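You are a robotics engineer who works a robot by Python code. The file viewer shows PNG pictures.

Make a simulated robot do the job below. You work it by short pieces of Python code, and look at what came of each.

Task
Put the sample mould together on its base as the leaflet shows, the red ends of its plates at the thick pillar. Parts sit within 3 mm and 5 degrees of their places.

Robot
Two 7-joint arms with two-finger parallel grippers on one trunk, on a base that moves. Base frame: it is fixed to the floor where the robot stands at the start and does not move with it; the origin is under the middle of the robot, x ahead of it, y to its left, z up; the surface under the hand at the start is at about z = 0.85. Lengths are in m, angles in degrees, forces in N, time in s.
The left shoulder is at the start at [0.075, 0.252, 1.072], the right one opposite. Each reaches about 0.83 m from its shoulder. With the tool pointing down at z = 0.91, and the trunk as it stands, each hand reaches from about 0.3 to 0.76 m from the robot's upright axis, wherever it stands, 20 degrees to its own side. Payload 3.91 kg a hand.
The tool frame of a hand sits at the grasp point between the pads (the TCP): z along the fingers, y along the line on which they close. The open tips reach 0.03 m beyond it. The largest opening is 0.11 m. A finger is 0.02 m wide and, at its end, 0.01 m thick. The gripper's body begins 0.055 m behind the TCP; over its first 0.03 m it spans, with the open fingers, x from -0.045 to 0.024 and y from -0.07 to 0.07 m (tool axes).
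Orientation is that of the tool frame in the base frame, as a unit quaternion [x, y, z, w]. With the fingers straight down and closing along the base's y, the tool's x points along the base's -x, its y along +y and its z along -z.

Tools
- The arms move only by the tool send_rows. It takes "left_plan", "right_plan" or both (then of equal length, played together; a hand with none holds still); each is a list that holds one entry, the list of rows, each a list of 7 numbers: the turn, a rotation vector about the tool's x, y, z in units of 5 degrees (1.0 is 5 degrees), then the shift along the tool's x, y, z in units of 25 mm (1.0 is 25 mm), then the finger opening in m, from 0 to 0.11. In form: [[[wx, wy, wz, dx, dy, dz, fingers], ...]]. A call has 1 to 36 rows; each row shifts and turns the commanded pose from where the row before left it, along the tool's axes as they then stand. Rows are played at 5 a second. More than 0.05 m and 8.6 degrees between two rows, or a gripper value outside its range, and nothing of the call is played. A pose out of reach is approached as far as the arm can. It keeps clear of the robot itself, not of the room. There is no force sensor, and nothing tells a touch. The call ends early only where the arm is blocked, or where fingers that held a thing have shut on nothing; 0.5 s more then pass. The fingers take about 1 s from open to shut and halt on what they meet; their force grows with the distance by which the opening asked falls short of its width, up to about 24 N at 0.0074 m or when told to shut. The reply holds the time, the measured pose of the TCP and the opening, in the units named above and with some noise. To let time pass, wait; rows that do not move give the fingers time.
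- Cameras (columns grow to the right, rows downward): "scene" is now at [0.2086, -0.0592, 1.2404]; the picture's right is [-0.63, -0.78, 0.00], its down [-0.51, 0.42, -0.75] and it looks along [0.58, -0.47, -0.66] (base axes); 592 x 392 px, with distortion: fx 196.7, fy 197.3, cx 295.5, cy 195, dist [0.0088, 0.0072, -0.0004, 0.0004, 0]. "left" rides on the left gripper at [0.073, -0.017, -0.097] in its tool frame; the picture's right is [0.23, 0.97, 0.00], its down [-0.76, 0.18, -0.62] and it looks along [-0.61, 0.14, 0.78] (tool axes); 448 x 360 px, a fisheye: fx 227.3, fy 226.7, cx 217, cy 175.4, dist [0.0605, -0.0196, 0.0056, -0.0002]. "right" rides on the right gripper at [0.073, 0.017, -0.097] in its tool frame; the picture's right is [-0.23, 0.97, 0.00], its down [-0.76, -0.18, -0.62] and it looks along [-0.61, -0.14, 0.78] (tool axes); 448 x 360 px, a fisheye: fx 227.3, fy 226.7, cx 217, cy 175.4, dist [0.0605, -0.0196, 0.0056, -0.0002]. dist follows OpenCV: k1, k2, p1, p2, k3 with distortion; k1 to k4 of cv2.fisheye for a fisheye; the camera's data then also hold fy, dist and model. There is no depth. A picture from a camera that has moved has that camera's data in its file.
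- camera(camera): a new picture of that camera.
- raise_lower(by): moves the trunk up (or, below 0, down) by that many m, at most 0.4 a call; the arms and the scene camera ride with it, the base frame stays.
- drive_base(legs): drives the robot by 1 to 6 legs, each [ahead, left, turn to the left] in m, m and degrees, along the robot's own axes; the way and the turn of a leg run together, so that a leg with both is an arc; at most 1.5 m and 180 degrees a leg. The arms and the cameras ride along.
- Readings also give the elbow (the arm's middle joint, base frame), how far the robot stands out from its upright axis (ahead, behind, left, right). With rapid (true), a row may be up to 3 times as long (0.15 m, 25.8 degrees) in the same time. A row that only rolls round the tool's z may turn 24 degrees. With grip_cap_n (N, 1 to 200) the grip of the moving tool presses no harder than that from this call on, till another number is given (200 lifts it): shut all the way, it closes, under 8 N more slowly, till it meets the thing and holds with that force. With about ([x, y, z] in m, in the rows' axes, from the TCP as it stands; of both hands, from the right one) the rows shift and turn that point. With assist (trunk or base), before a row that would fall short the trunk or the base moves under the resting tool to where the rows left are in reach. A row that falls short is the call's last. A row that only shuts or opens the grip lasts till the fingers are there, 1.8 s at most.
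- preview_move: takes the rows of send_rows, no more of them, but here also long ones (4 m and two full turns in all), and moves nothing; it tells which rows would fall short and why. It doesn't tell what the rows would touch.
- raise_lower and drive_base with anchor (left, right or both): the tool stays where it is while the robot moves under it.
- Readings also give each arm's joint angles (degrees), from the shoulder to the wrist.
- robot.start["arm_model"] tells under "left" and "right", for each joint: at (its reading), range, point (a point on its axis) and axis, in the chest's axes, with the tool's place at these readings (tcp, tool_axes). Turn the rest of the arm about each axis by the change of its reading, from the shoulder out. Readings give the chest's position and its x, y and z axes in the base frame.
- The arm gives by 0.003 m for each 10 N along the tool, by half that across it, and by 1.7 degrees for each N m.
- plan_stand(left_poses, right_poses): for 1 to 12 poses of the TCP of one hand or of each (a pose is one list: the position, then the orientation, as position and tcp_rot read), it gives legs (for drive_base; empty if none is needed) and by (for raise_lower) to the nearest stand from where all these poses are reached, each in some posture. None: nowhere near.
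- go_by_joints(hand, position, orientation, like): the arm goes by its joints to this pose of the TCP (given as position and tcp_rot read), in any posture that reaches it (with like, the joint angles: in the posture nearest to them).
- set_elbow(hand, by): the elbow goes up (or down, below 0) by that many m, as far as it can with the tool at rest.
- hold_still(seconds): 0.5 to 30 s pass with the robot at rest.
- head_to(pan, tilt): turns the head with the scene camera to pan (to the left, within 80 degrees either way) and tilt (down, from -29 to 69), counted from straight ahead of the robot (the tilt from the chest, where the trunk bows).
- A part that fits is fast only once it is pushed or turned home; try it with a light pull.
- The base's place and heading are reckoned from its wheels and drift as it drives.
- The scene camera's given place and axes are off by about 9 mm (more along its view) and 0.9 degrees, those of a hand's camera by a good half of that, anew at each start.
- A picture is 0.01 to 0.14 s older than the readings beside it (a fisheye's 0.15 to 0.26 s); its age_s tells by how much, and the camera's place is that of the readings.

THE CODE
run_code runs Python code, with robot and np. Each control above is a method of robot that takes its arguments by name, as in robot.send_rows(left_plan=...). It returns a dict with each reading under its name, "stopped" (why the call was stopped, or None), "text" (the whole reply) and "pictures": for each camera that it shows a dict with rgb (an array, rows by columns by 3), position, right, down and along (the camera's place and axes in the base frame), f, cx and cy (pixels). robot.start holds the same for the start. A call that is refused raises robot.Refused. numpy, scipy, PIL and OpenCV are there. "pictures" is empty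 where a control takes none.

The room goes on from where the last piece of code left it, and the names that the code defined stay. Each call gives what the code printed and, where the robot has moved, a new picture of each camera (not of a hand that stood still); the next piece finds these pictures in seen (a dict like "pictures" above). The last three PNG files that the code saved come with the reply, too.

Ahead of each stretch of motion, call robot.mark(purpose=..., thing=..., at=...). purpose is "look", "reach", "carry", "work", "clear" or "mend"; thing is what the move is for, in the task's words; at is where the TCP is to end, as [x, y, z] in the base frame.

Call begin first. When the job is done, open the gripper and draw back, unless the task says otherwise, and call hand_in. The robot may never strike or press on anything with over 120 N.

Request:
begin()

```text
The code runs in /workdir/runs/start0.
time: 0.0
left_position: [0.3217, 0.1752, 1.132]
left_tcp_rot: [0.0, 1.0, 0.0, 0.0]
left_grip_width: 0.1101
left_joint angles: [144.2, 41.5, -63.3, 122.9, 129.8, -112.5, 93.9]
left_elbow: [0.3152, 0.4513, 1.1857]
right_position: [0.3803, -0.2035, 1.1056]
right_tcp_rot: [0.0, 1.0, 0.0, 0.0]
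right_grip_width: 0.11
right_joint angles: [137.2, 45.3, -64.9, 118.0, -61.0, 115.2, -98.2]
right_elbow: [0.3195, -0.4721, 1.1547]
trunk travel left (down, up): [-0.336, 0.179]
robot x, y, heading: [-0.0006, -0.0025, 0.0]
stands out: [0.429, 0.309, 0.527, 0.543]
chest position: [0.0584, -0.0015, 1.0831]
chest axes: [[0.8514, 0.0, -0.5246], [0.0, 1.0, 0.0], [0.5246, 0.0, 0.8514]]
head pan, tilt: [-39.1, 41.3]
at 0 s; pictures: scene, right, left
```

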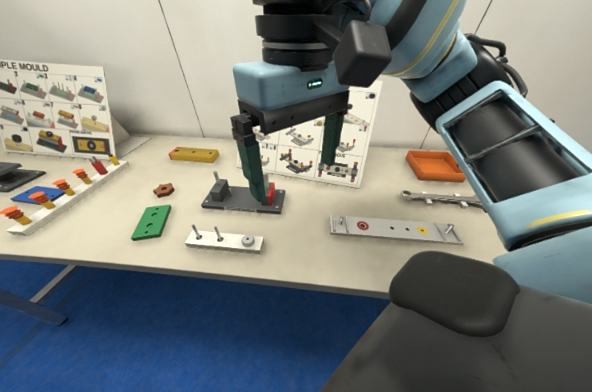

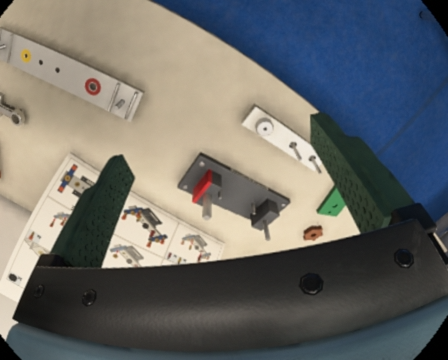

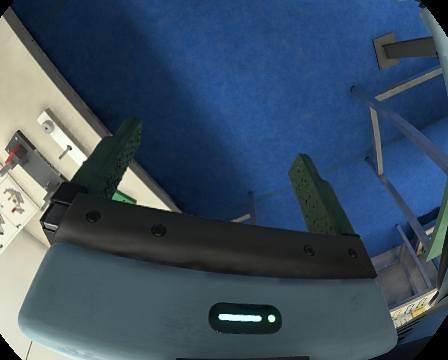

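```python
from PIL import Image
import cv2
print(robot.start.keys())
P=robot.start['pictures']
for k,v in P.items():
    print(k,{a:b for a,b in v.items() if a!='rgb'})
def save(img,name,s=3,box=None):
    a=np.asarray(img)
    if box: a=a[box[1]:box[3],box[0]:box[2]]
    a=cv2.resize(a.astype(np.uint8),None,fx=s,fy=s,interpolation=cv2.INTER_CUBIC)
    Image.fromarray(a).save(name)
save(P['scene']['rgb'],'s0.png',3)
save(P['right']['rgb'],'r0.png',3)
print(robot.start['arm_model'])
print([m for m in dir(robot) if not m.startswith('_')])
```

```text
dict_keys(['stopped', 'text', 'time', 'left_position', 'left_tcp_rot', 'left_grip_width', 'left_joint angles', 'left_elbow', 'right_position', 'right_tcp_rot', 'right_grip_width', 'right_joint angles', 'right_elbow', 'trunk travel left (down, up)', 'robot x, y, heading', 'stands out', 'chest position', 'chest axes', 'head pan, tilt', 'pictures', 'arm_model'])
scene {'position': array([ 0.2086, -0.0592,  1.2404]), 'right': array([-0.6311, -0.7757,  0.    ]), 'down': array([-0.5122,  0.4168, -0.751 ]), 'along': array([ 0.5825, -0.474 , -0.6603]), 'f': 196.7, 'cx': 295.5, 'cy': 195.0, 'fy': 197.3, 'dist': array([ 0.0088,  0.0072, -0.0004,  0.0004,  0.    ]), 'model': 'radial', 'age_s': 0.029}
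right {'position': array([ 0.3089, -0.1865,  1.2043]), 'right': array([2.279e-01, 9.737e-01, 9.000e-04]), 'down': array([ 0.7622, -0.179 ,  0.6221]), 'along': array([ 0.6059, -0.1411, -0.7829]), 'f': 227.3, 'cx': 217.0, 'cy': 175.4, 'fy': 226.7, 'dist': array([ 0.0605, -0.0196,  0.0056, -0.0002]), 'model': 'fisheye', 'age_s': 0.172}
left {'position': array([0.2486, 0.1581, 1.2295]), 'right': array([-2.274e-01,  9.738e-01, -1.000e-04]), 'down': array([0.7619, 0.178 , 0.6227]), 'along': array([ 0.6064,  0.1415, -0.7825]), 'f': 227.3, 'cx': 217.0, 'cy': 175.4, 'fy': 226.7, 'dist': array([ 0.0605, -0.0196,  0.0056, -0.0002]), 'model': 'fisheye', 'age_s': 0.234}
{'left': {'at': [144.25, 41.51, -63.26, 122.93, 129.79, -112.52, 93.87], 'range': [[-66.0, 170.0], [-23.0, 147.0], [-147.0, 147.0], [2.0, 144.0], [-164.0, 164.0], [-115.0, 115.0], [-172.0, 172.0]], 'point': [[0.02, 0.182, 0.0], [0.02, 0.252, 0.0], [0.0637, 0.3182, 0.0607], [0.165, 0.4525, 0.2245], [0.1508, 0.3677, 0.2808], [0.0977, 0.1752, 0.3421], [0.1265, 0.1752, 0.2953]], 'axis': [[0.0, -1.0, 0.0], [-0.8115, 0.0, 0.5843], [-0.4375, -0.6628, -0.6077], [0.899, -0.337, -0.2798], [0.2541, 0.9216, -0.2936], [-0.8494, 0.0674, -0.5234], [-0.5246, 0.0002, 0.8513]], 'slides': [False, False, False, False, False, False, False], 'tcp': [0.1974, 0.1752, 0.1804], 'tool_axes': [[-0.8513, -0.0001, -0.5246], [0.0, 1.0, -0.0003], [0.5246, -0.0002, -0.8513]]}, 'right': {'at': [137.19, 45.29, -64.86, 117.95, -60.95, 115.16, -98.19], 'range': [[-66.0, 170.0], [-23.0, 147.0], [-147.0, 147.0], [2.0, 144.0], [-164.0, 164.0], [-115.0, 115.0], [-172.0, 172.0]], 'point': [[0.02, -0.182, 0.0], [0.02, -0.252, 0.0], [0.0677, -0.323, 0.0515], [0.1829, -0.4694, 0.1946], [0.1862, -0.3913, 0.2612], [0.1625, -0.2042, 0.3511], [0.1913, -0.2041, 0.3042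]], 'axis': [[0.0, -1.0, 0.0], [0.7336, 0.0, -0.6795], [0.478, -0.7107, 0.5161], [-0.8693, -0.2989, 0.3936], [-0.1133, 0.8957, 0.4301], [-0.8427, 0.1427, -0.5192], [0.5246, 0.0004, -0.8514]], 'slides': [False, False, False, False, False, False, False], 'tcp': [0.2622, -0.2041, 0.1893], 'tool_axes': [[-0.8514, 0.0002, -0.5246], [0.0, 1.0, 0.0004], [0.5246, 0.0004, -0.8514]]}}
['Refused', 'start']
at 0 s; pictures: s0.png, r0.png
```

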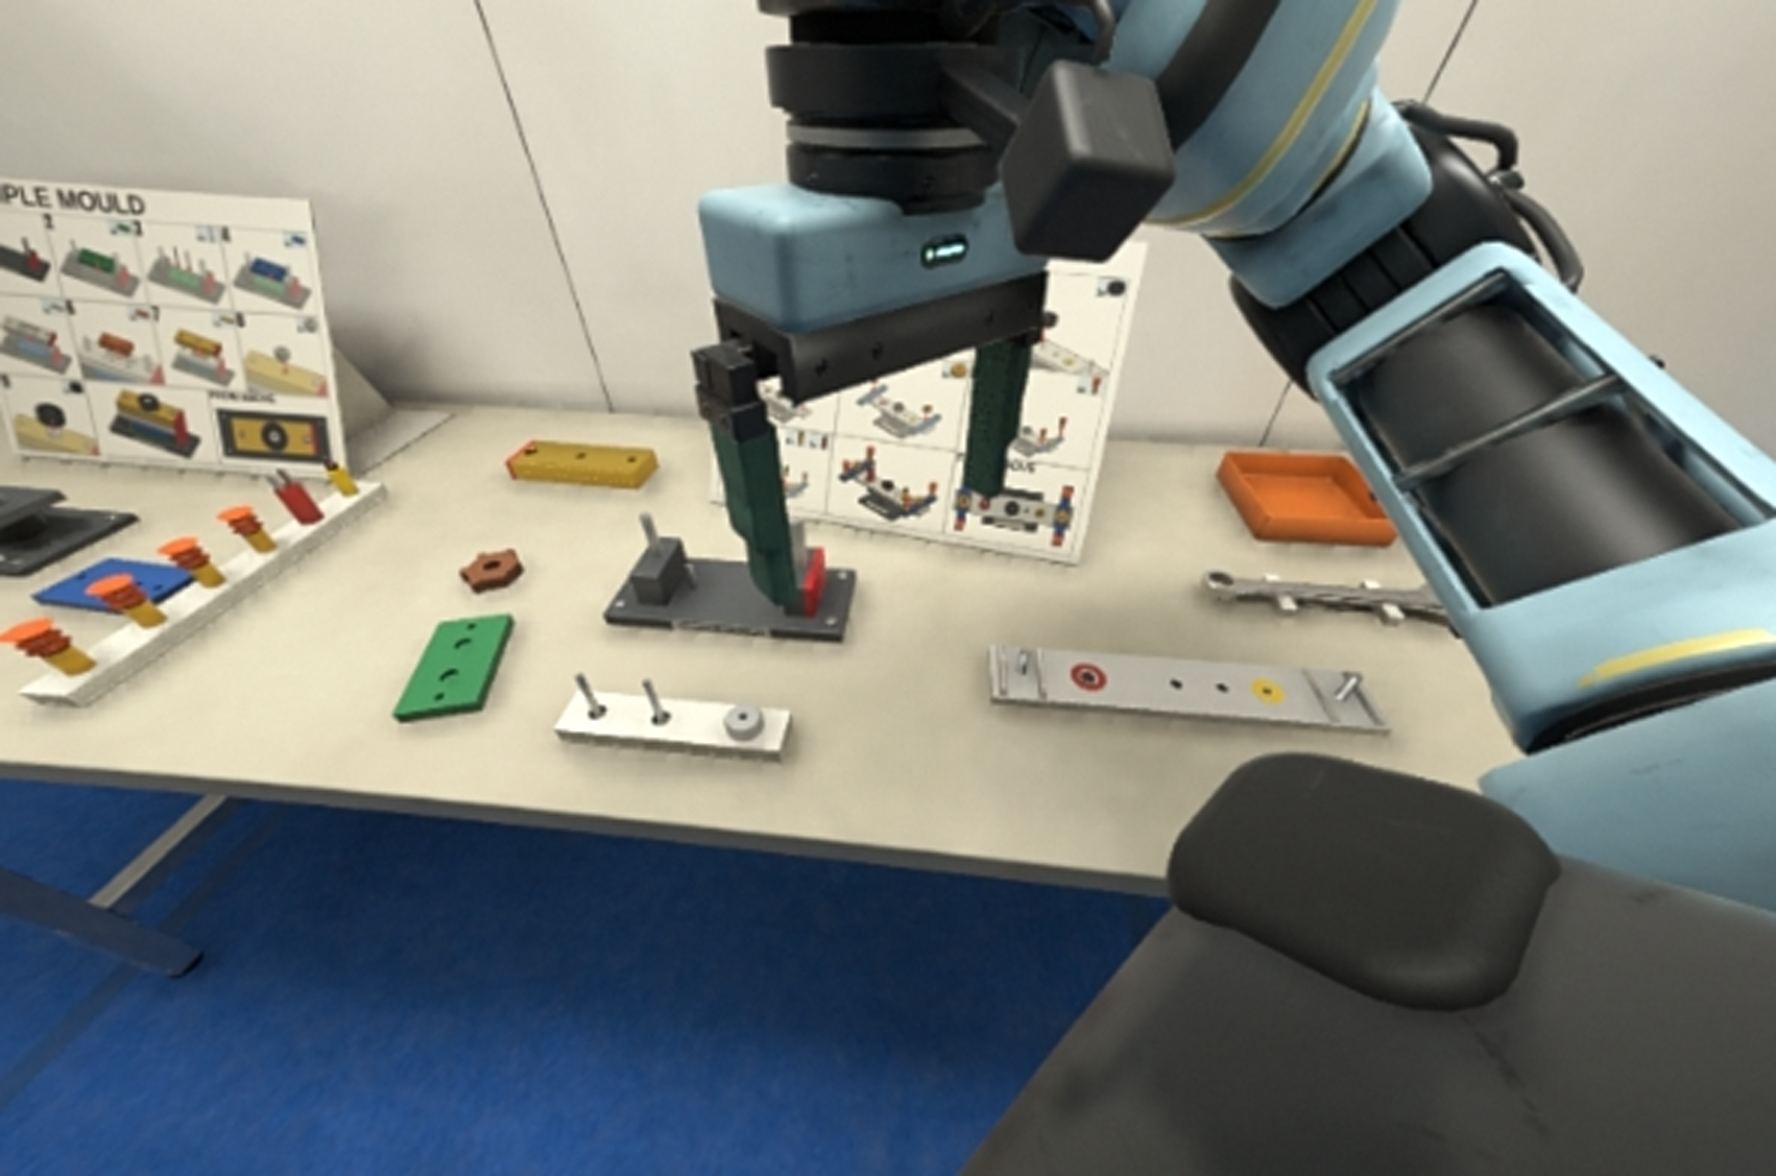

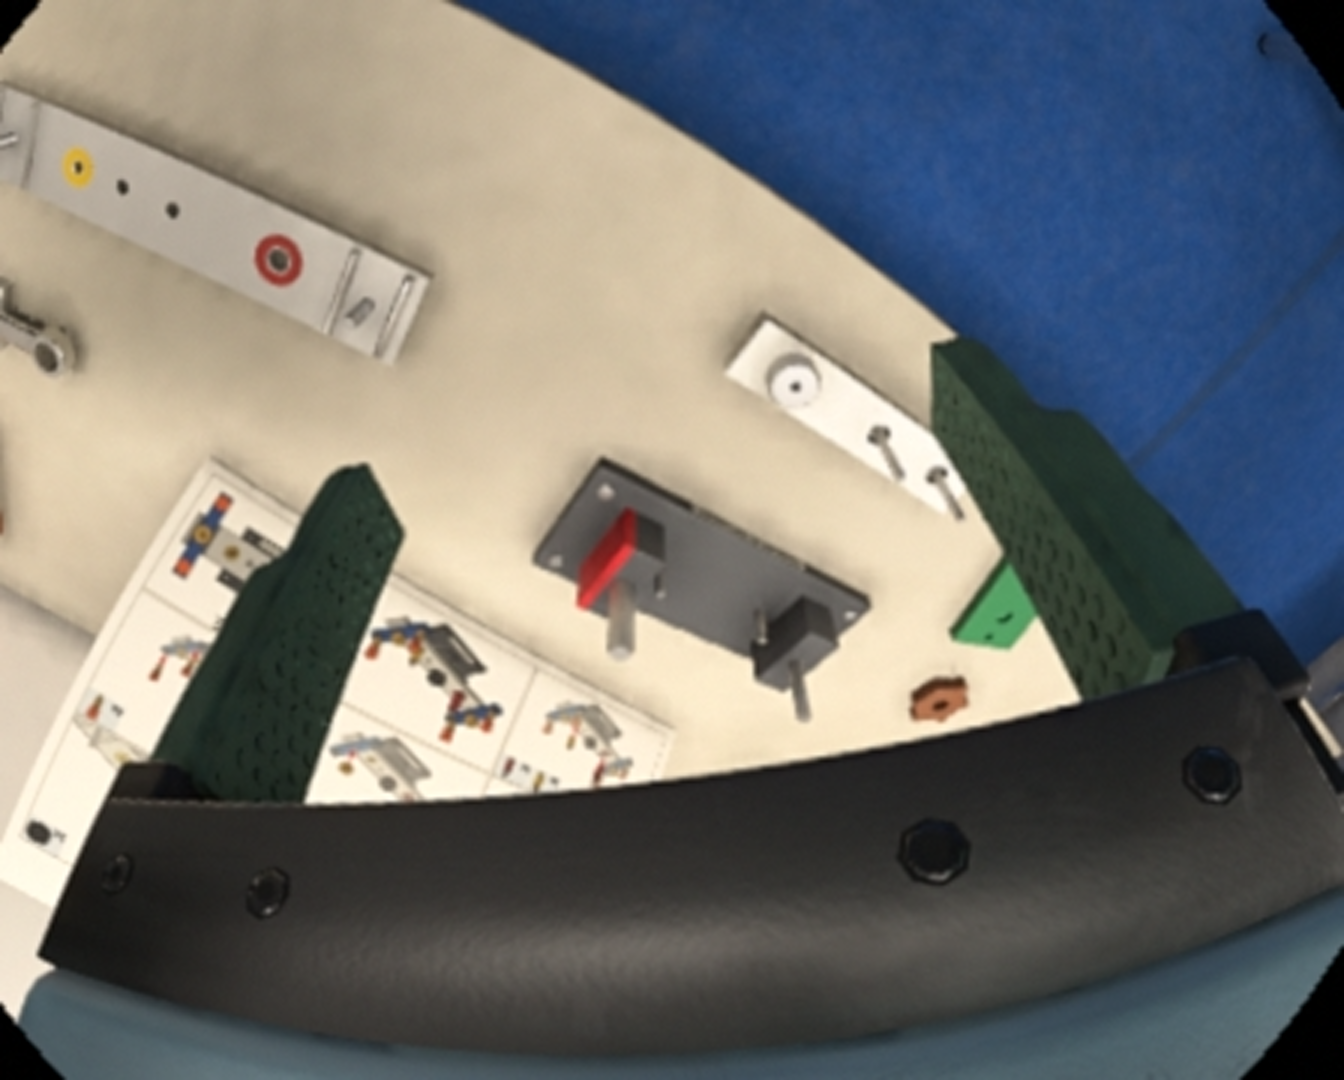

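```python
from scipy.spatial.transform import Rotation as R
def camR(c): return np.stack([c['right'],c['down'],c['along']],1)
def Kof(c): return np.array([[c['f'],0,c['cx']],[0,c['fy'],c['cy']],[0,0,1.]])
def rays(c,uv):
    uv=np.asarray(uv,float).reshape(-1,1,2)
    if c['model']=='fisheye':
        x=(uv[:,0,0]-c['cx'])/c['f']; y=(uv[:,0,1]-c['cy'])/c['fy']
        td=np.hypot(x,y); t=td.copy(); k=c['dist']
        for i in range(12):
            t=t-(t*(1+k[0]*t**2+k[1]*t**4+k[2]*t**6+k[3]*t**8)-td)/(1+3*k[0]*t**2+5*k[1]*t**4+7*k[2]*t**6+9*k[3]*t**8)
        s=np.sin(t)/np.maximum(td,1e-9)
        d=np.stack([x*s,y*s,np.cos(t)],1)
    else:
        p=cv2.undistortPoints(uv,Kof(c),np.array(c['dist'])).reshape(-1,2)
        d=np.c_[p,np.ones(len(p))]; d/=np.linalg.norm(d,axis=1)[:,None]
    return d@camR(c).T
def onz(c,uv,z):
    d=rays(c,uv); t=(z-c['position'][2])/d[:,2]
    return c['position']+d*t[:,None]
def proj(c,X):
    X=np.asarray(X,float).reshape(-1,3); p=(X-c['position'])@camR(c); k=c['dist']
    if c['model']=='fisheye':
        r=np.hypot(p[:,0],p[:,1]); t=np.arctan2(r,p[:,2])
        td=t*(1+k[0]*t**2+k[1]*t**4+k[2]*t**6+k[3]*t**8); s=td/np.maximum(r,1e-9)
        x=p[:,0]*s; y=p[:,1]*s
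    else:
        a=p[:,0]/p[:,2]; b=p[:,1]/p[:,2]; r2=a*a+b*b; g=1+k[0]*r2+k[1]*r2**2+k[4]*r2**3
        x=a*g+2*k[2]*a*b+k[3]*(r2+2*a*a); y=b*g+k[2]*(r2+2*b*b)+2*k[3]*a*b
        x=np.where(p[:,2]>0,x,1e4)
    return np.stack([x*c['f']+c['cx'],y*c['fy']+c['cy']],1)
np.set_printoptions(precision=4,suppress=True,linewidth=150)
S0=P['scene'];R0=P['right']
for n,uv in dict(edge1=(0,760),edge2=(1160,875),baseFL=(605,618),baseFR=(842,635),baseBR=(855,570),green=(455,668),brown=(490,570),yellow=(585,460),rack=(675,722),blue=(115,585),leafR=(345,480),leafL=(10,458),back=(610,412),leaf2L=(712,502),leaf2R=(1078,563)).items():
    print(n,onz(S0,np.array(uv)/3-1/3,0.85)[0])
robot.mark(purpose='look',thing='leaflet',at=[0.3803,-0.2035,1.1056])
r=robot.head_to(pan=12,tilt=32)
print(r['text'])
S1=r['pictures']['scene']
save(S1['rgb'],'s1.png',3)
```

```text
edge1 [0.8105 0.279  0.85  ]
edge2 [ 0.2253 -0.2982  0.85  ]
baseFL [ 0.6856 -0.1042  0.85  ]
baseFR [ 0.5267 -0.2644  0.85  ]
baseBR [ 0.5936 -0.3292  0.85  ]
green [0.7052 0.0167 0.85  ]
brown [ 0.8302 -0.0379  0.85  ]
yellow [ 0.9985 -0.1885  0.85  ]
rack [ 0.533  -0.1058  0.85  ]
blue [1.0279 0.2428 0.85  ]
leafR [1.1307 0.0571 0.85  ]
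leafL [1.4311 0.359  0.85  ]
back [ 1.1204 -0.2652  0.85  ]
leaf2L [ 0.8026 -0.2725  0.85  ]
leaf2R [ 0.4553 -0.517   0.85  ]
time: 2.5
left_position: [0.3217, 0.1751, 1.132]
left_tcp_rot: [0.0, 1.0, 0.0, 0.0]
left_grip_width: 0.1101
left_joint angles: [144.2, 41.5, -63.3, 122.9, 129.8, -112.5, 93.9]
left_elbow: [0.3152, 0.4513, 1.1857]
right_position: [0.3802, -0.2035, 1.1056]
right_tcp_rot: [0.0, 1.0, 0.0, 0.0]
right_grip_width: 0.11
right_joint angles: [137.2, 45.3, -64.9, 118.0, -61.0, 115.2, -98.2]
right_elbow: [0.3195, -0.4721, 1.1547]
trunk travel left (down, up): [-0.336, 0.179]
robot x, y, heading: [-0.0006, -0.0025, 0.0]
stands out: [0.429, 0.309, 0.527, 0.543]
chest position: [0.0584, -0.0015, 1.0831]
chest axes: [[0.8514, 0.0, -0.5245], [0.0, 1.0, 0.0], [0.5245, 0.0, 0.8514]]
head pan, tilt: [12.0, 32.0]
Traceback (most recent call last):
  File "code2", line 39, in <module>
    S1=r['pictures']['scene']
       ~~~~~~~~~~~~~^^^^^^^^^
KeyError: 'scene'
at 2 s; pictures: scene
```

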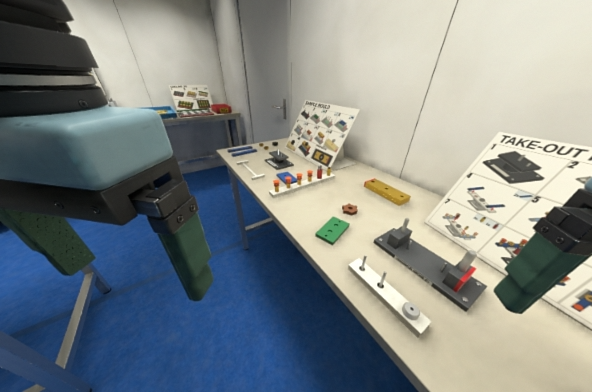

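```python
def cam(name,n=1):
    L=[robot.camera(camera=name)['pictures'][name] for i in range(n)]
    c=dict(L[-1]); c['rgb']=np.mean([np.asarray(l['rgb'],float) for l in L],0).round().astype(np.uint8)
    for k in ('position','right','down','along'): c[k]=np.mean([l[k] for l in L],0)
    return c
S1=cam('scene',6)
print({a:b for a,b in S1.items() if a!='rgb'})
save(S1['rgb'],'s1.png',3)
save(S1['rgb'],'s1b.png',7,(200,90,420,250))
save(S0['rgb'],'s0b.png',9,(0,55,140,240))
```

```text
{'position': array([0.2341, 0.0208, 1.2563]), 'right': array([ 0.2077, -0.9782,  0.    ]), 'down': array([-0.5182, -0.11  , -0.8482]), 'along': array([ 0.8297,  0.1762, -0.5297]), 'f': 196.7, 'cx': 295.5, 'cy': 195.0, 'fy': 197.3, 'dist': array([ 0.0088,  0.0072, -0.0004,  0.0004,  0.    ]), 'model': 'radial', 'age_s': 0.035}
at 2 s; pictures: s1.png, s1b.png, s0b.png
```

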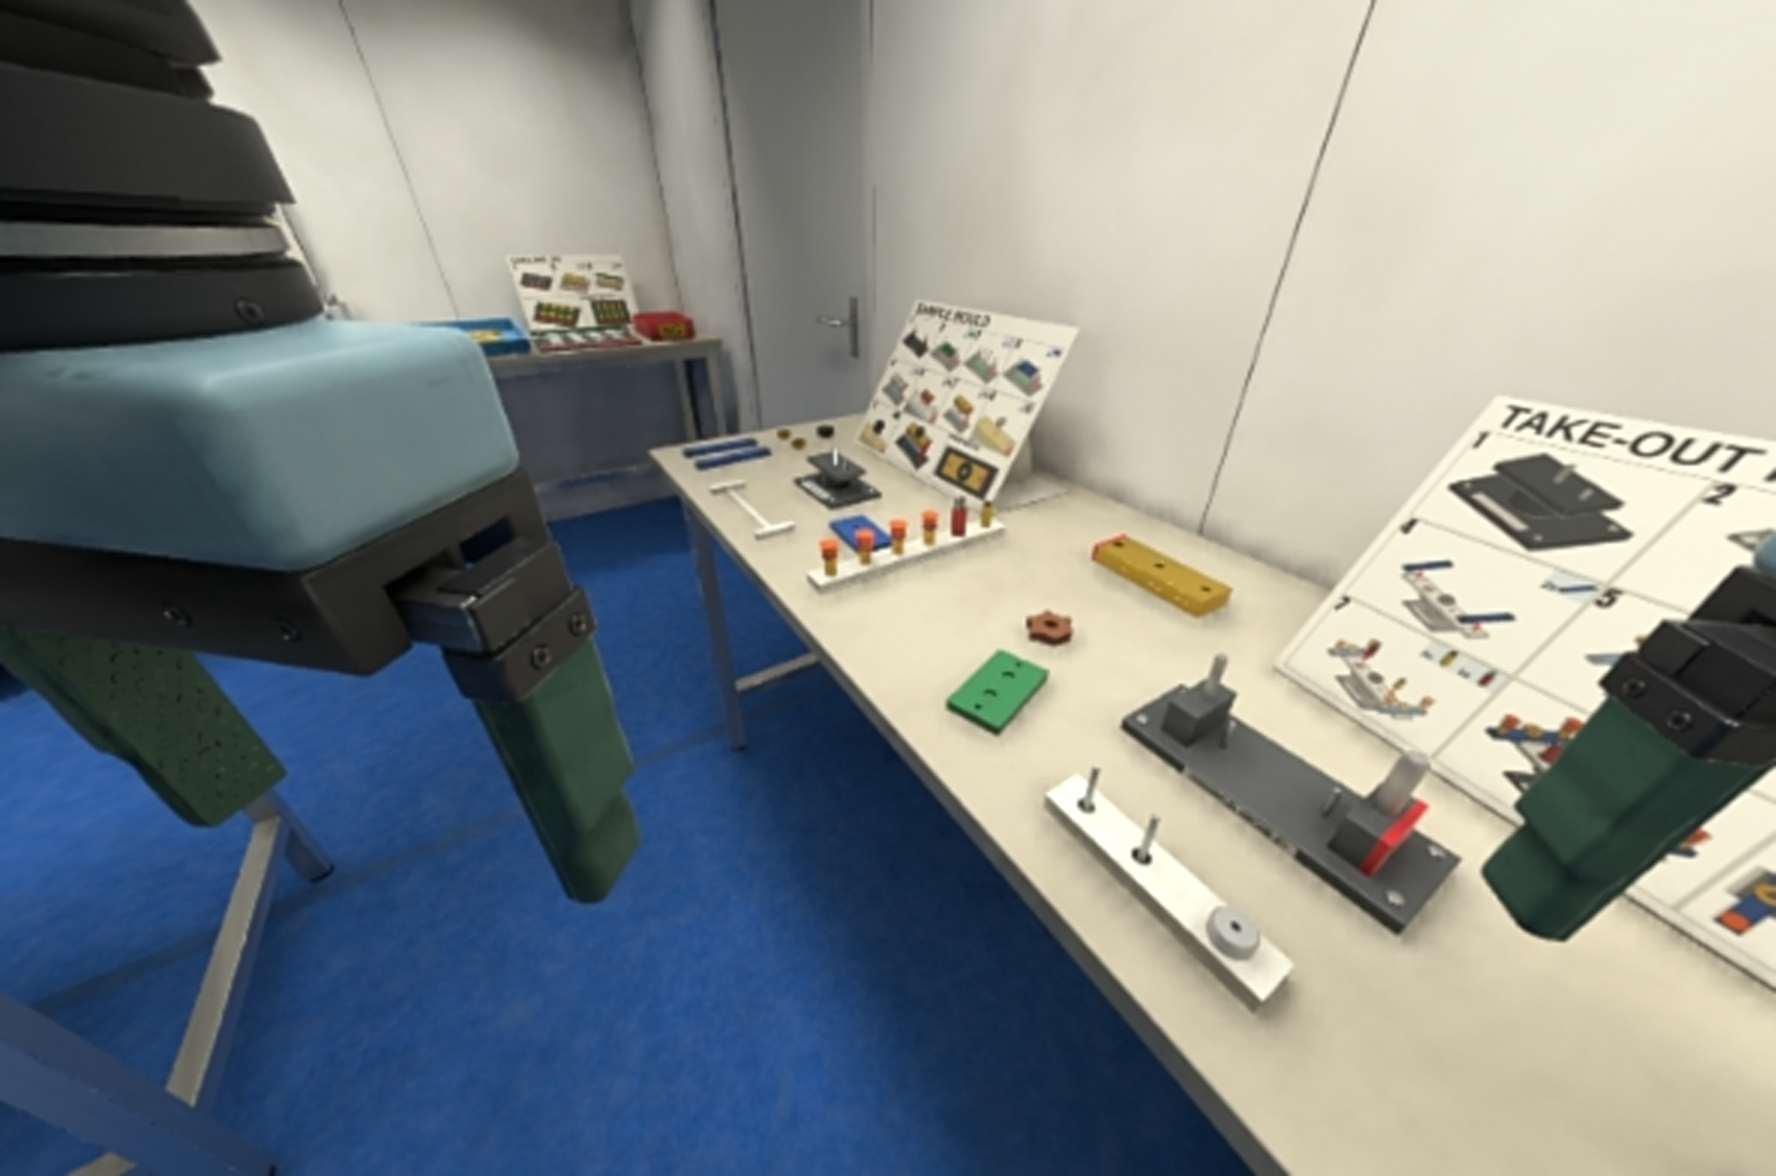

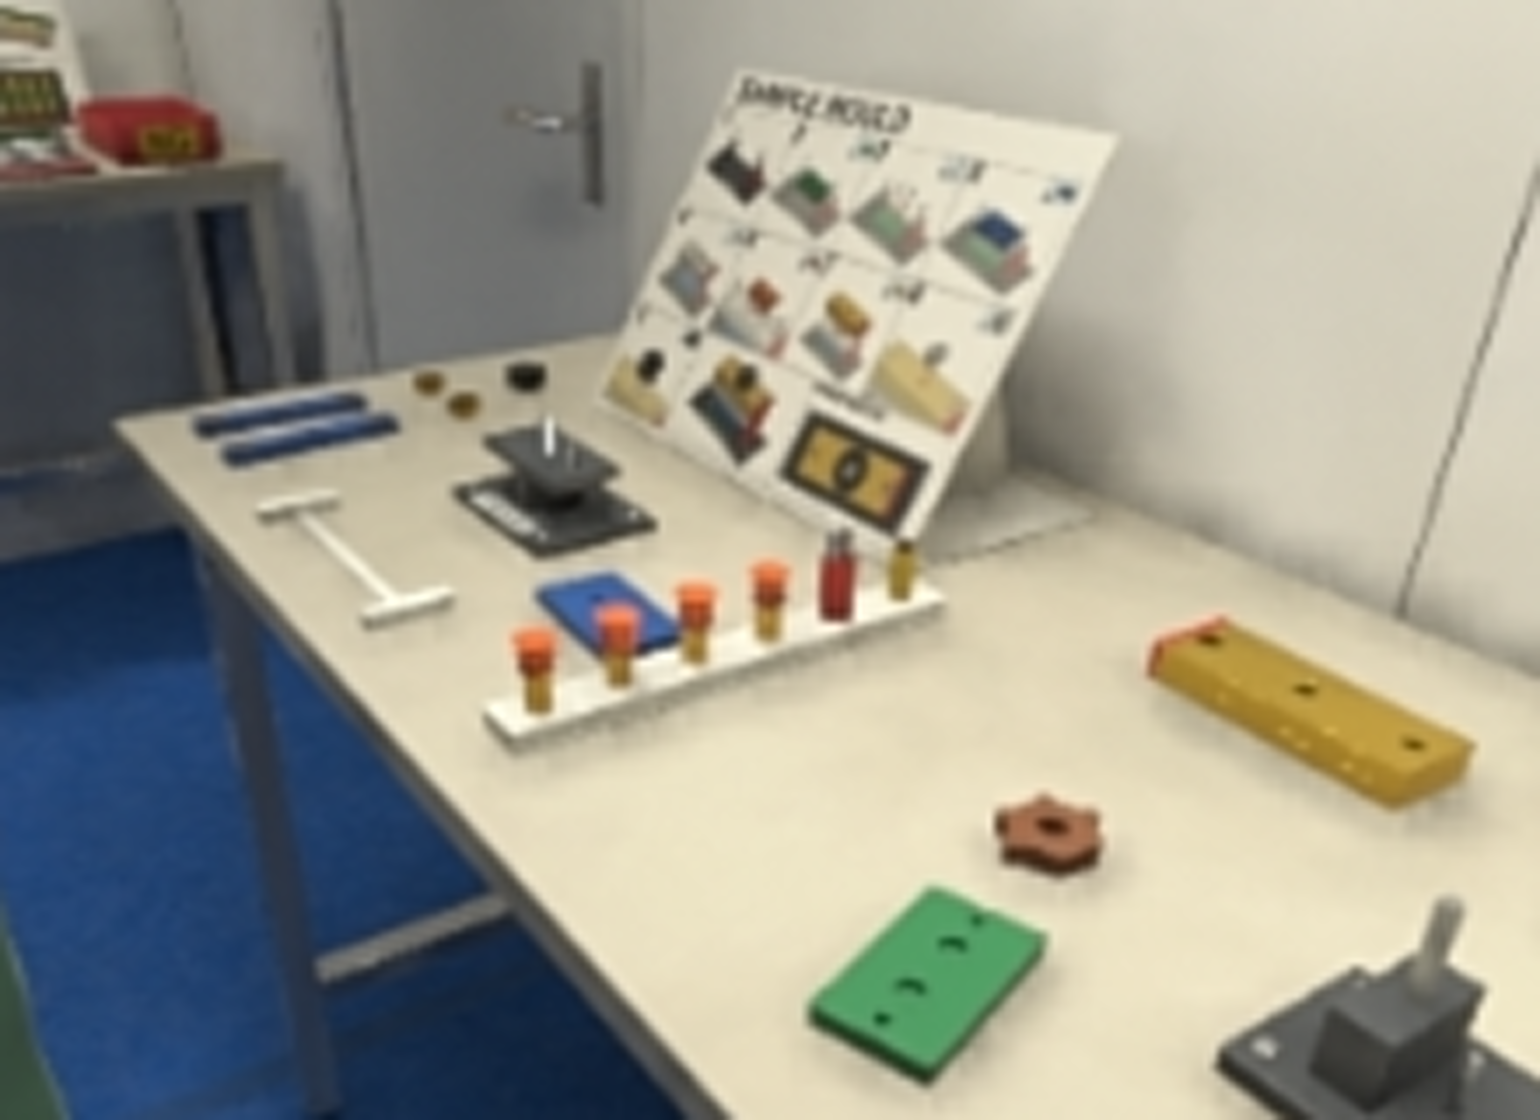

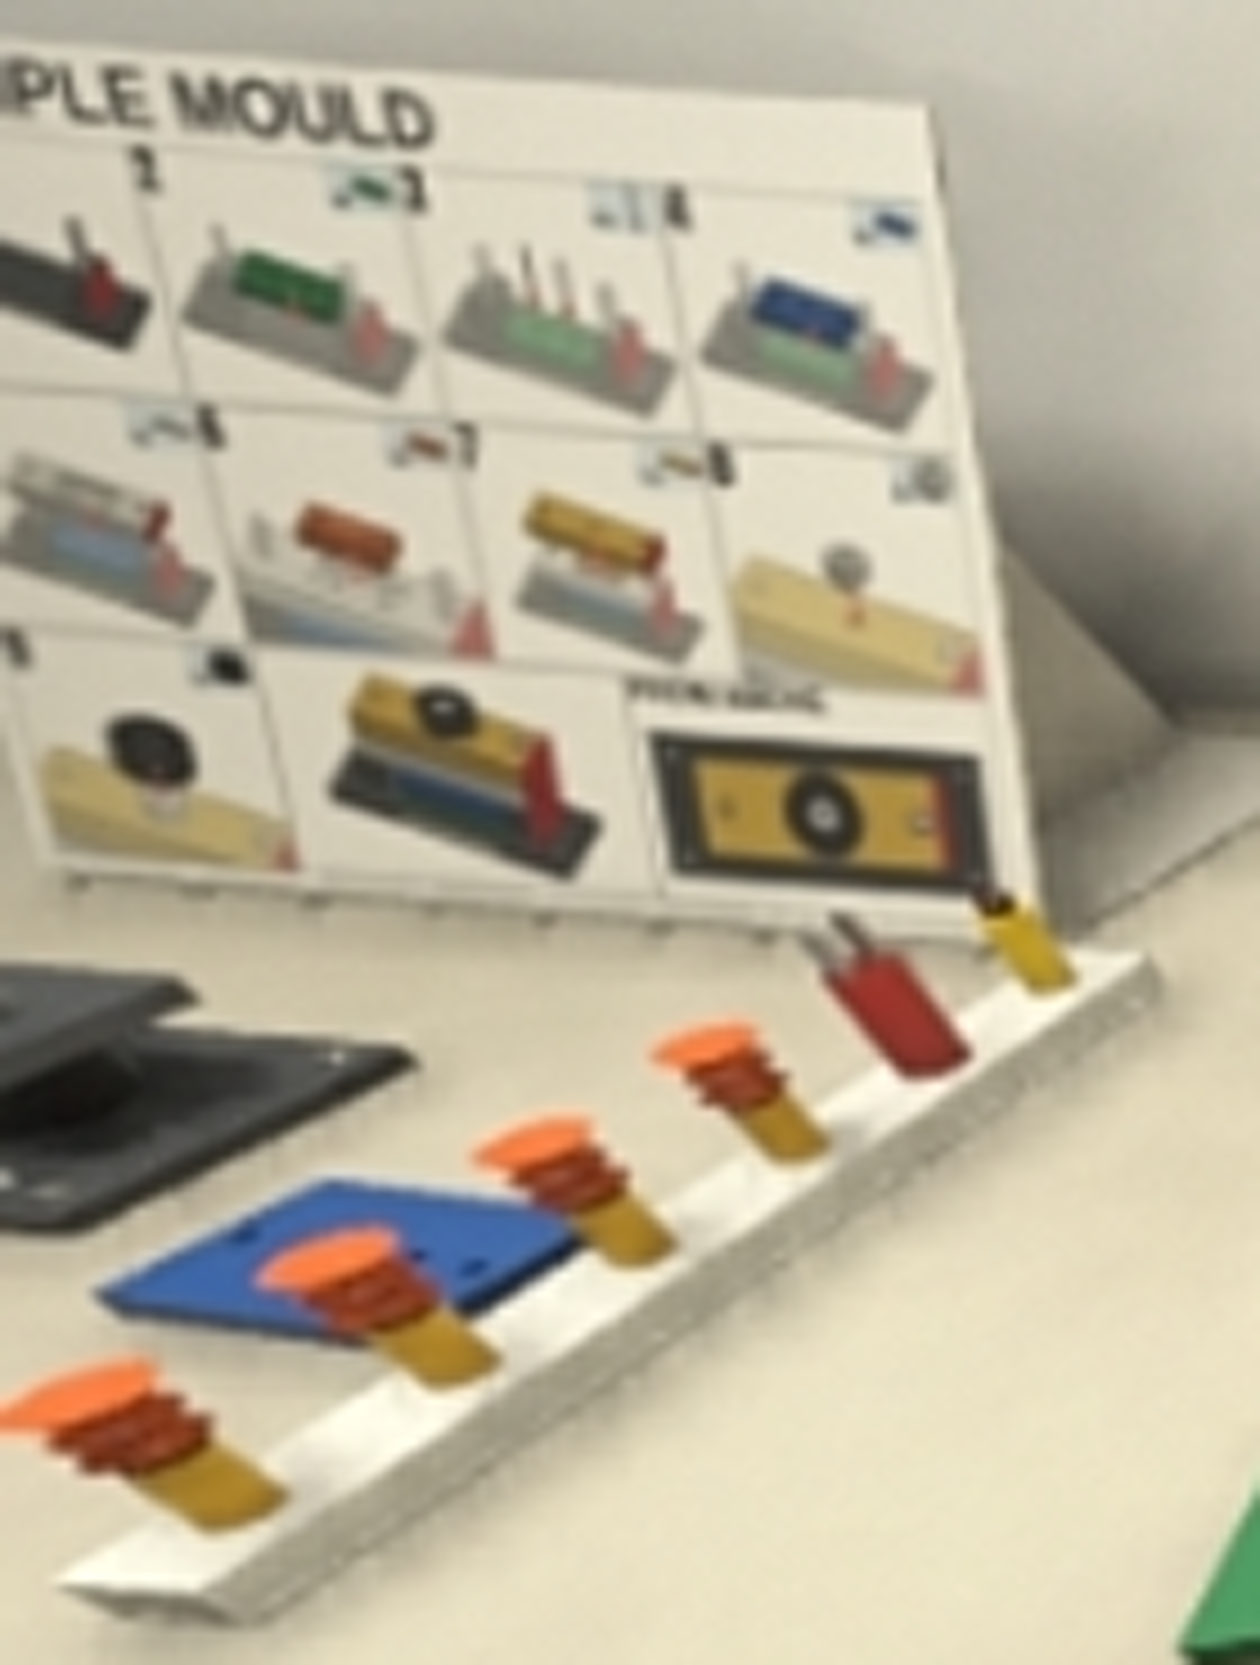

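```python
robot.mark(purpose='look',thing='parts of the sample mould',at=[0.3803,-0.2035,1.1056])
r=robot.head_to(pan=-80,tilt=30)
S2=cam('scene',4)
save(S2['rgb'],'s2.png',3)
```

```text
at 5 s; pictures: scene, s2.png
```

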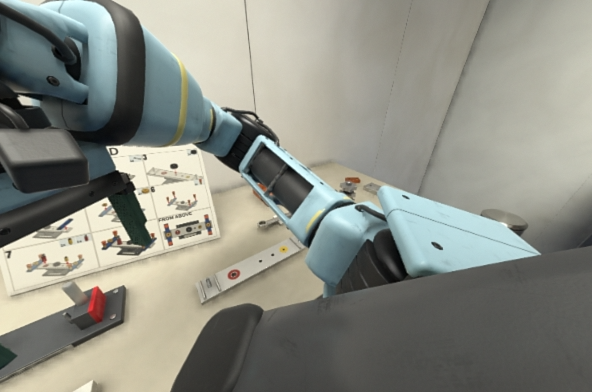

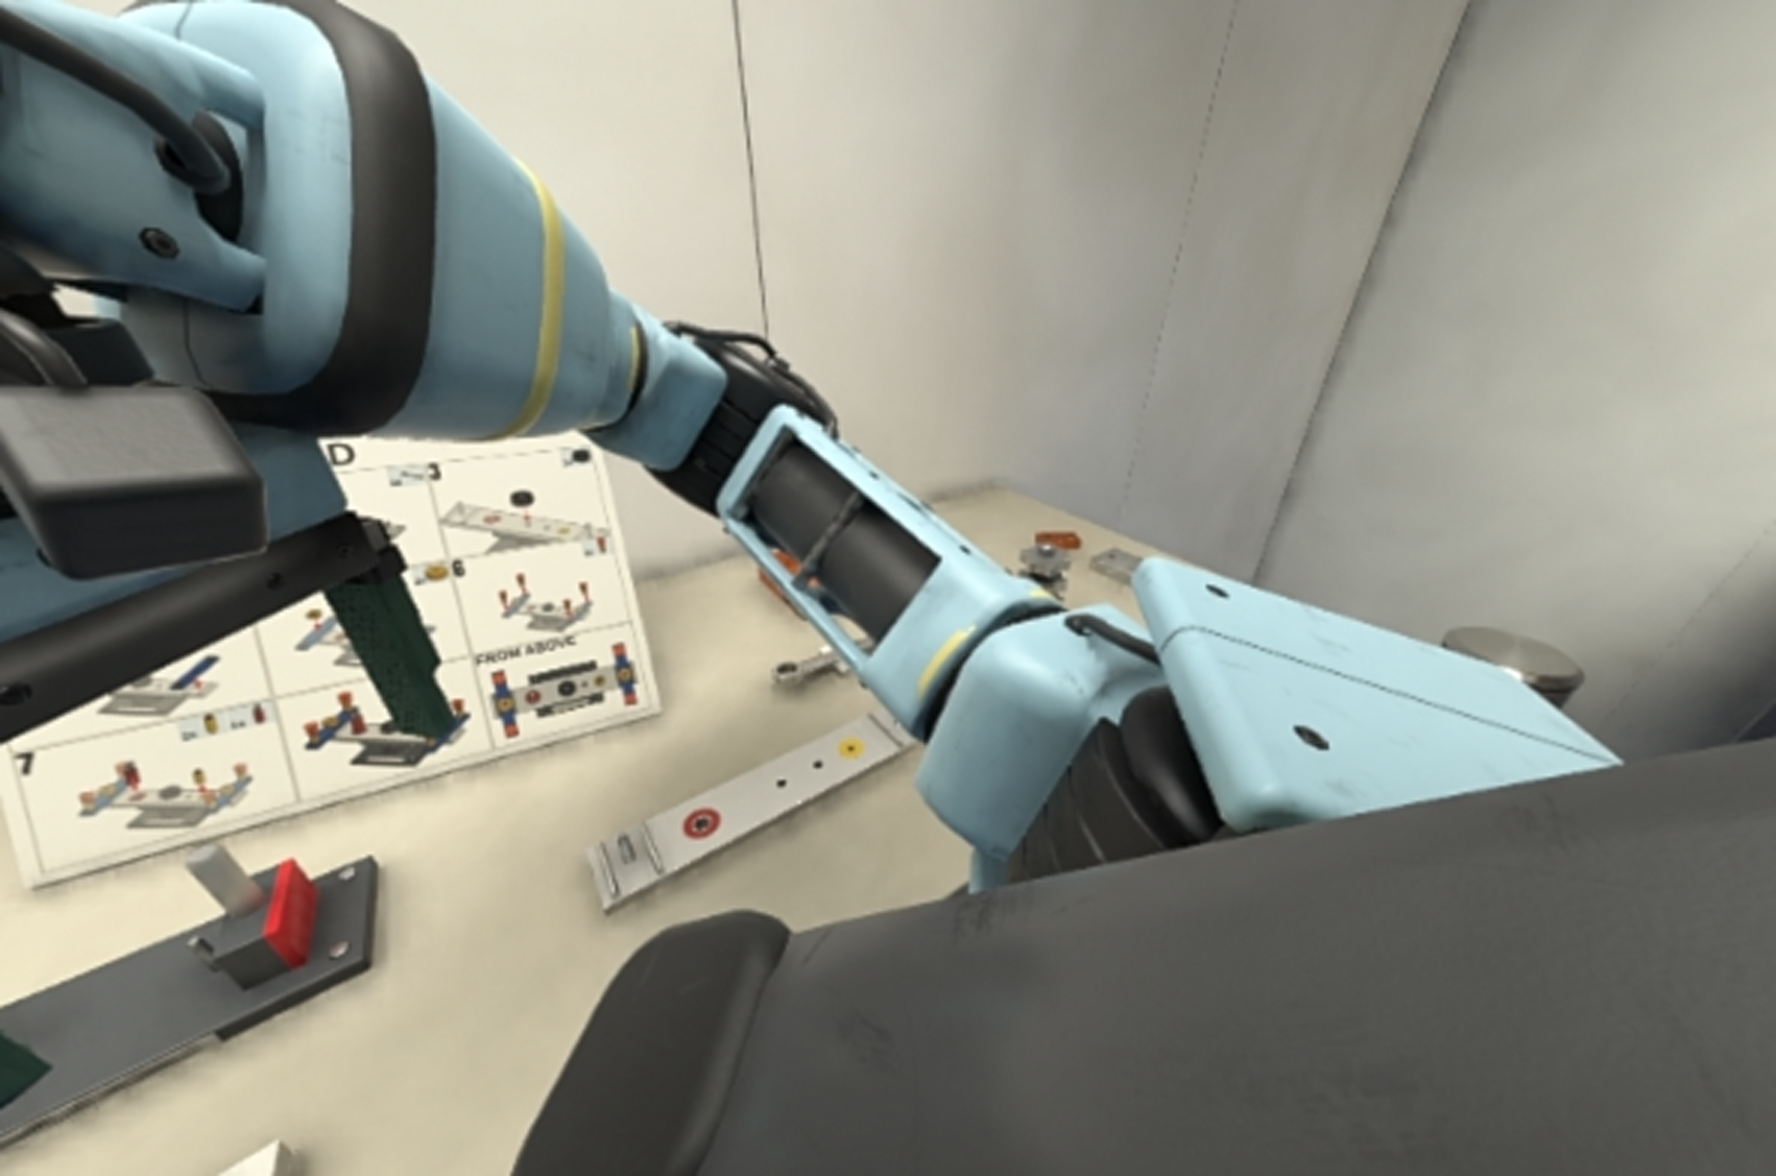

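```python
save(S2['rgb'],'s2b.png',10,(300,150,420,230))
def p3(c,uv,z=0.85,s=3,o=(0,0)): return onz(c,(np.array(uv,float)+0.5)/s-0.5+np.array(o),z)[0]
pts={'edgeA':p3(S1,(650,450)),'edgeB':p3(S1,(1290,1174)),'edgeC':p3(S1,(900,735)),'insert':p3(S2,(1058,543)),'silver':p3(S2,(1120,568)),'cornerBR':p3(S2,(995,485)),'blk':p3(S1,(826,434)),'blue':p3(S1,(862,533)),'green':p3(S1,(998,690),0.858),'baseFL':p3(S1,(1122,722),.858),'baseFR':p3(S1,(1402,928),.858),'leafL':p3(S1,(857,445)),'leafR':p3(S1,(992,508)),'t2leg':p3(S1,(322,878),0),'t2leg2':p3(S1,(270,1174),0),'t1leg':p3(S1,(737,748),0),'t3':p3(S1,(720,342))}
a=np.radians(-45)
Rt=np.array([[np.cos(a),-np.sin(a)],[np.sin(a),np.cos(a)]])
for k,v in pts.items(): print(k,v,'  table frame (depth, left):',v[:2]@Rt)
L0=cam('left',2); save(L0['rgb'],'l0.png',3)
```

```text
edgeA [1.2824 0.7411 0.85  ]   table frame (depth, left): [0.3827 1.4308]
edgeB [ 0.374  -0.1537  0.85  ]   table frame (depth, left): [0.3731 0.1558]
edgeC [0.6188 0.0907 0.85  ]   table frame (depth, left): [0.3734 0.5017]
insert [ 0.0319 -0.9859  0.85  ]   table frame (depth, left): [ 0.7197 -0.6746]
silver [-0.0514 -0.9147  0.85  ]   table frame (depth, left): [ 0.6105 -0.6832]
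cornerBR [ 0.1353 -1.2357  0.85  ]   table frame (depth, left): [ 0.9694 -0.7781]
blk [1.4592 0.4196 0.85  ]   table frame (depth, left): [0.7351 1.3285]
blue [1.0105 0.2252 0.85  ]   table frame (depth, left): [0.5553 0.8738]
green [0.6904 0.0055 0.858 ]   table frame (depth, left): [0.4844 0.4921]
baseFL [ 0.6703 -0.1094  0.858 ]   table frame (depth, left): [0.5514 0.3966]
baseFR [ 0.5149 -0.2643  0.858 ]   table frame (depth, left): [0.5509 0.1772]
leafL [1.4021 0.3343 0.85  ]   table frame (depth, left): [0.755  1.2278]
leafR [1.1426 0.0379 0.85  ]   table frame (depth, left): [0.7811 0.8347]
t2leg [0.7449 1.4147 0.    ]   table frame (depth, left): [-0.4736  1.527 ]
t2leg2 [0.3528 1.0101 0.    ]   table frame (depth, left): [-0.4648  0.9637]
t1leg [1.2815 0.673  0.    ]   table frame (depth, left): [0.4303 1.3821]
t3 [2.4416 1.1391 0.85  ]   table frame (depth, left): [0.921  2.5319]
at 5 s; pictures: s2b.png, l0.png
```

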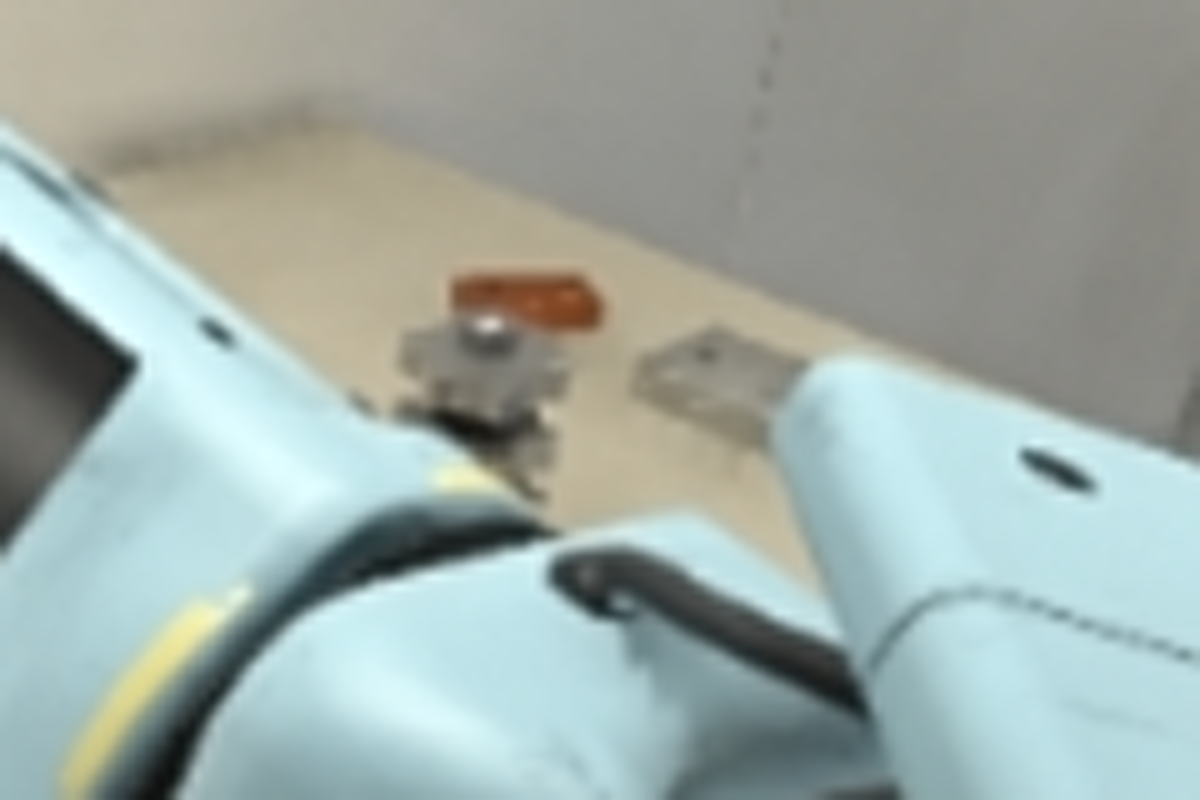

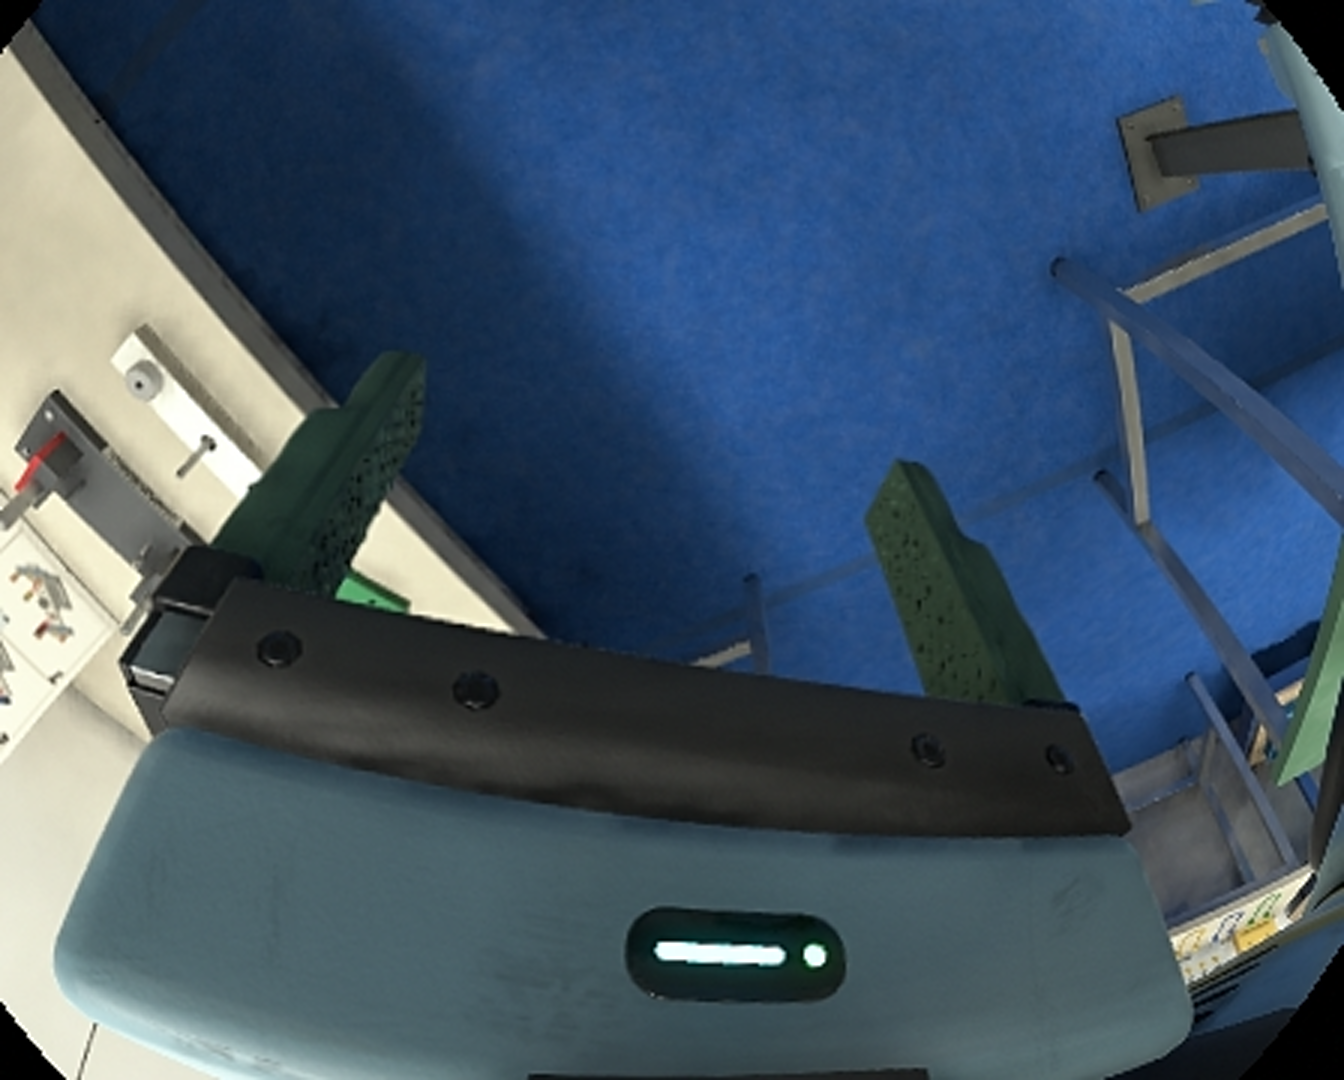

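```python
for k,uv in dict(post=(1158,155),postc1=(1118,120),postc2=(1142,210),leg=(1058,267),leg2=(1100,478),t1leg=(752,580)).items():
    v=p3(L0,uv,0); print(k,v,v[:2]@Rt)
for k,uv in dict(bin=(1510,655)).items():
  for z in (0.4,0.6):
    v=p3(S2,uv,z); print(k,z,v,v[:2]@Rt)
for z in (0.8,0.9):
    v=p3(L0,(1278,782),z); print(v[:2]@Rt); v=p3(L0,(1343,540),z); print(v[:2]@Rt)
```

```text
post [0.0748 1.1274 0.    ] [-0.7443  0.8501]
postc1 [0.0547 1.0062 0.    ] [-0.6728  0.7502]
postc2 [0.1913 1.1465 0.    ] [-0.6754  0.946 ]
leg [0.3739 1.0145 0.    ] [-0.4529  0.9818]
leg2 [0.7983 1.4221 0.    ] [-0.4411  1.5701]
t1leg [1.3085 0.6597 0.    ] [0.4588 1.3917]
bin 0.4 [-1.1138 -1.5052  0.4   ] [ 0.2768 -1.8519]
bin 0.6 [-0.8191 -1.1785  0.6   ] [ 0.2541 -1.4125]
[-0.4619  1.7718]
[-0.4414  1.0268]
[-0.3394  1.4263]
[-0.3237  0.8547]
at 5 s; pictures: none, as the robot has not moved
```

```python
for u in (40,100,160,220,280,340,400):
    print(u,onz(L0,(u,0),0.0)[0],onz(L0,(u,0),0.3)[0],onz(L0,(u,0),0.8)[0],'|',onz(R0,(u,0),0)[0],onz(R0,(u,0),0.3)[0])
AM=robot.start['arm_model']
def fk(hand,q):
    m=AM[hand]; Rm=np.eye(3); t=np.zeros(3); pts=[]
    for i in range(7):
        p=np.array(m['point'][i]); ax=np.array(m['axis'][i]); ax=ax/np.linalg.norm(ax)
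        pts.append(Rm@p+t)
        Ri=R.from_rotvec(ax*np.radians(q[i]-m['at'][i])).as_matrix()
        t=Rm@(p-Ri@p)+t; Rm=Rm@Ri
    return Rm@np.array(m['tcp'])+t, Rm@np.array(m['tool_axes']).T, np.array(pts)
st=robot.start
C=np.array(st['chest axes']).T; cp=np.array(st['chest position'])
for h in ('left','right'):
    p,Rm,pts=fk(h,st[h+'_joint angles']); print(C@p+cp,st[h+'_position']); print(C@Rm); print(pts@C.T+cp)
```

```text
40 [ 0.2152 -0.8541  0.    ] [ 0.2233 -0.6071  0.3   ] [ 0.2369 -0.1955  0.8   ] | [-0.1604 -1.0584  0.    ] [-0.0435 -0.8412  0.3   ]
100 [ 0.2252 -0.4579  0.    ] [ 0.2309 -0.3076  0.3   ] [ 0.2404 -0.0571  0.8   ] | [ 0.0203 -0.7154  0.    ] [ 0.0922 -0.5836  0.3   ]
160 [ 0.2019 -0.1373  0.    ] [ 0.2133 -0.0652  0.3   ] [0.2323 0.0549 0.8   ] | [ 0.139 -0.424  0.   ] [ 0.1813 -0.3648  0.3   ]
220 [0.1497 0.1495 0.    ] [0.1739 0.1516 0.3   ] [0.2141 0.1551 0.8   ] | [ 0.2177 -0.1496  0.    ] [ 0.2404 -0.1588  0.3   ]
280 [0.066  0.4302 0.    ] [0.1105 0.3638 0.3   ] [0.1848 0.2532 0.8   ] | [0.2661 0.1334 0.    ] [0.2767 0.0537 0.3   ]
340 [-0.0602  0.7313  0.    ] [0.0152 0.5915 0.3   ] [0.1407 0.3583 0.8   ] | [0.2861 0.4528 0.    ] [0.2918 0.2936 0.3   ]
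400 [-0.253   1.0899  0.    ] [-0.1306  0.8626  0.3   ] [0.0734 0.4836 0.8   ] | [0.2726 0.8521 0.    ] [0.2816 0.5934 0.3   ]
[0.3212 0.1736 1.1329] [0.3217, 0.1752, 1.132]
[[-1.     -0.001  -0.0016]
 [-0.001   1.     -0.0003]
 [ 0.0016 -0.0004 -1.    ]]
[[0.0754 0.1805 1.0726]
 [0.0754 0.2505 1.0726]
 [0.1445 0.3167 1.1013]
 [0.3168 0.4509 1.1875]
 [0.3344 0.3661 1.2428]
 [0.3215 0.1736 1.3228]
 [0.3214 0.1736 1.2679]]
[ 0.3809 -0.2058  1.1065] [0.3803, -0.2035, 1.1056]
[[-1.0001  0.      0.0006]
 [ 0.      1.     -0.0013]
 [-0.0006 -0.0014 -1.0001]]
[[ 0.0754 -0.1835  1.0726]
 [ 0.0754 -0.2535  1.0726]
 [ 0.143  -0.3245  1.0914]
 [ 0.3162 -0.4709  1.1528]
 [ 0.3539 -0.3928  1.2077]
 [ 0.3808 -0.2056  1.2966]
 [ 0.3808 -0.2056  1.2415]]
at 5 s; pictures: none, as the robot has not moved
```

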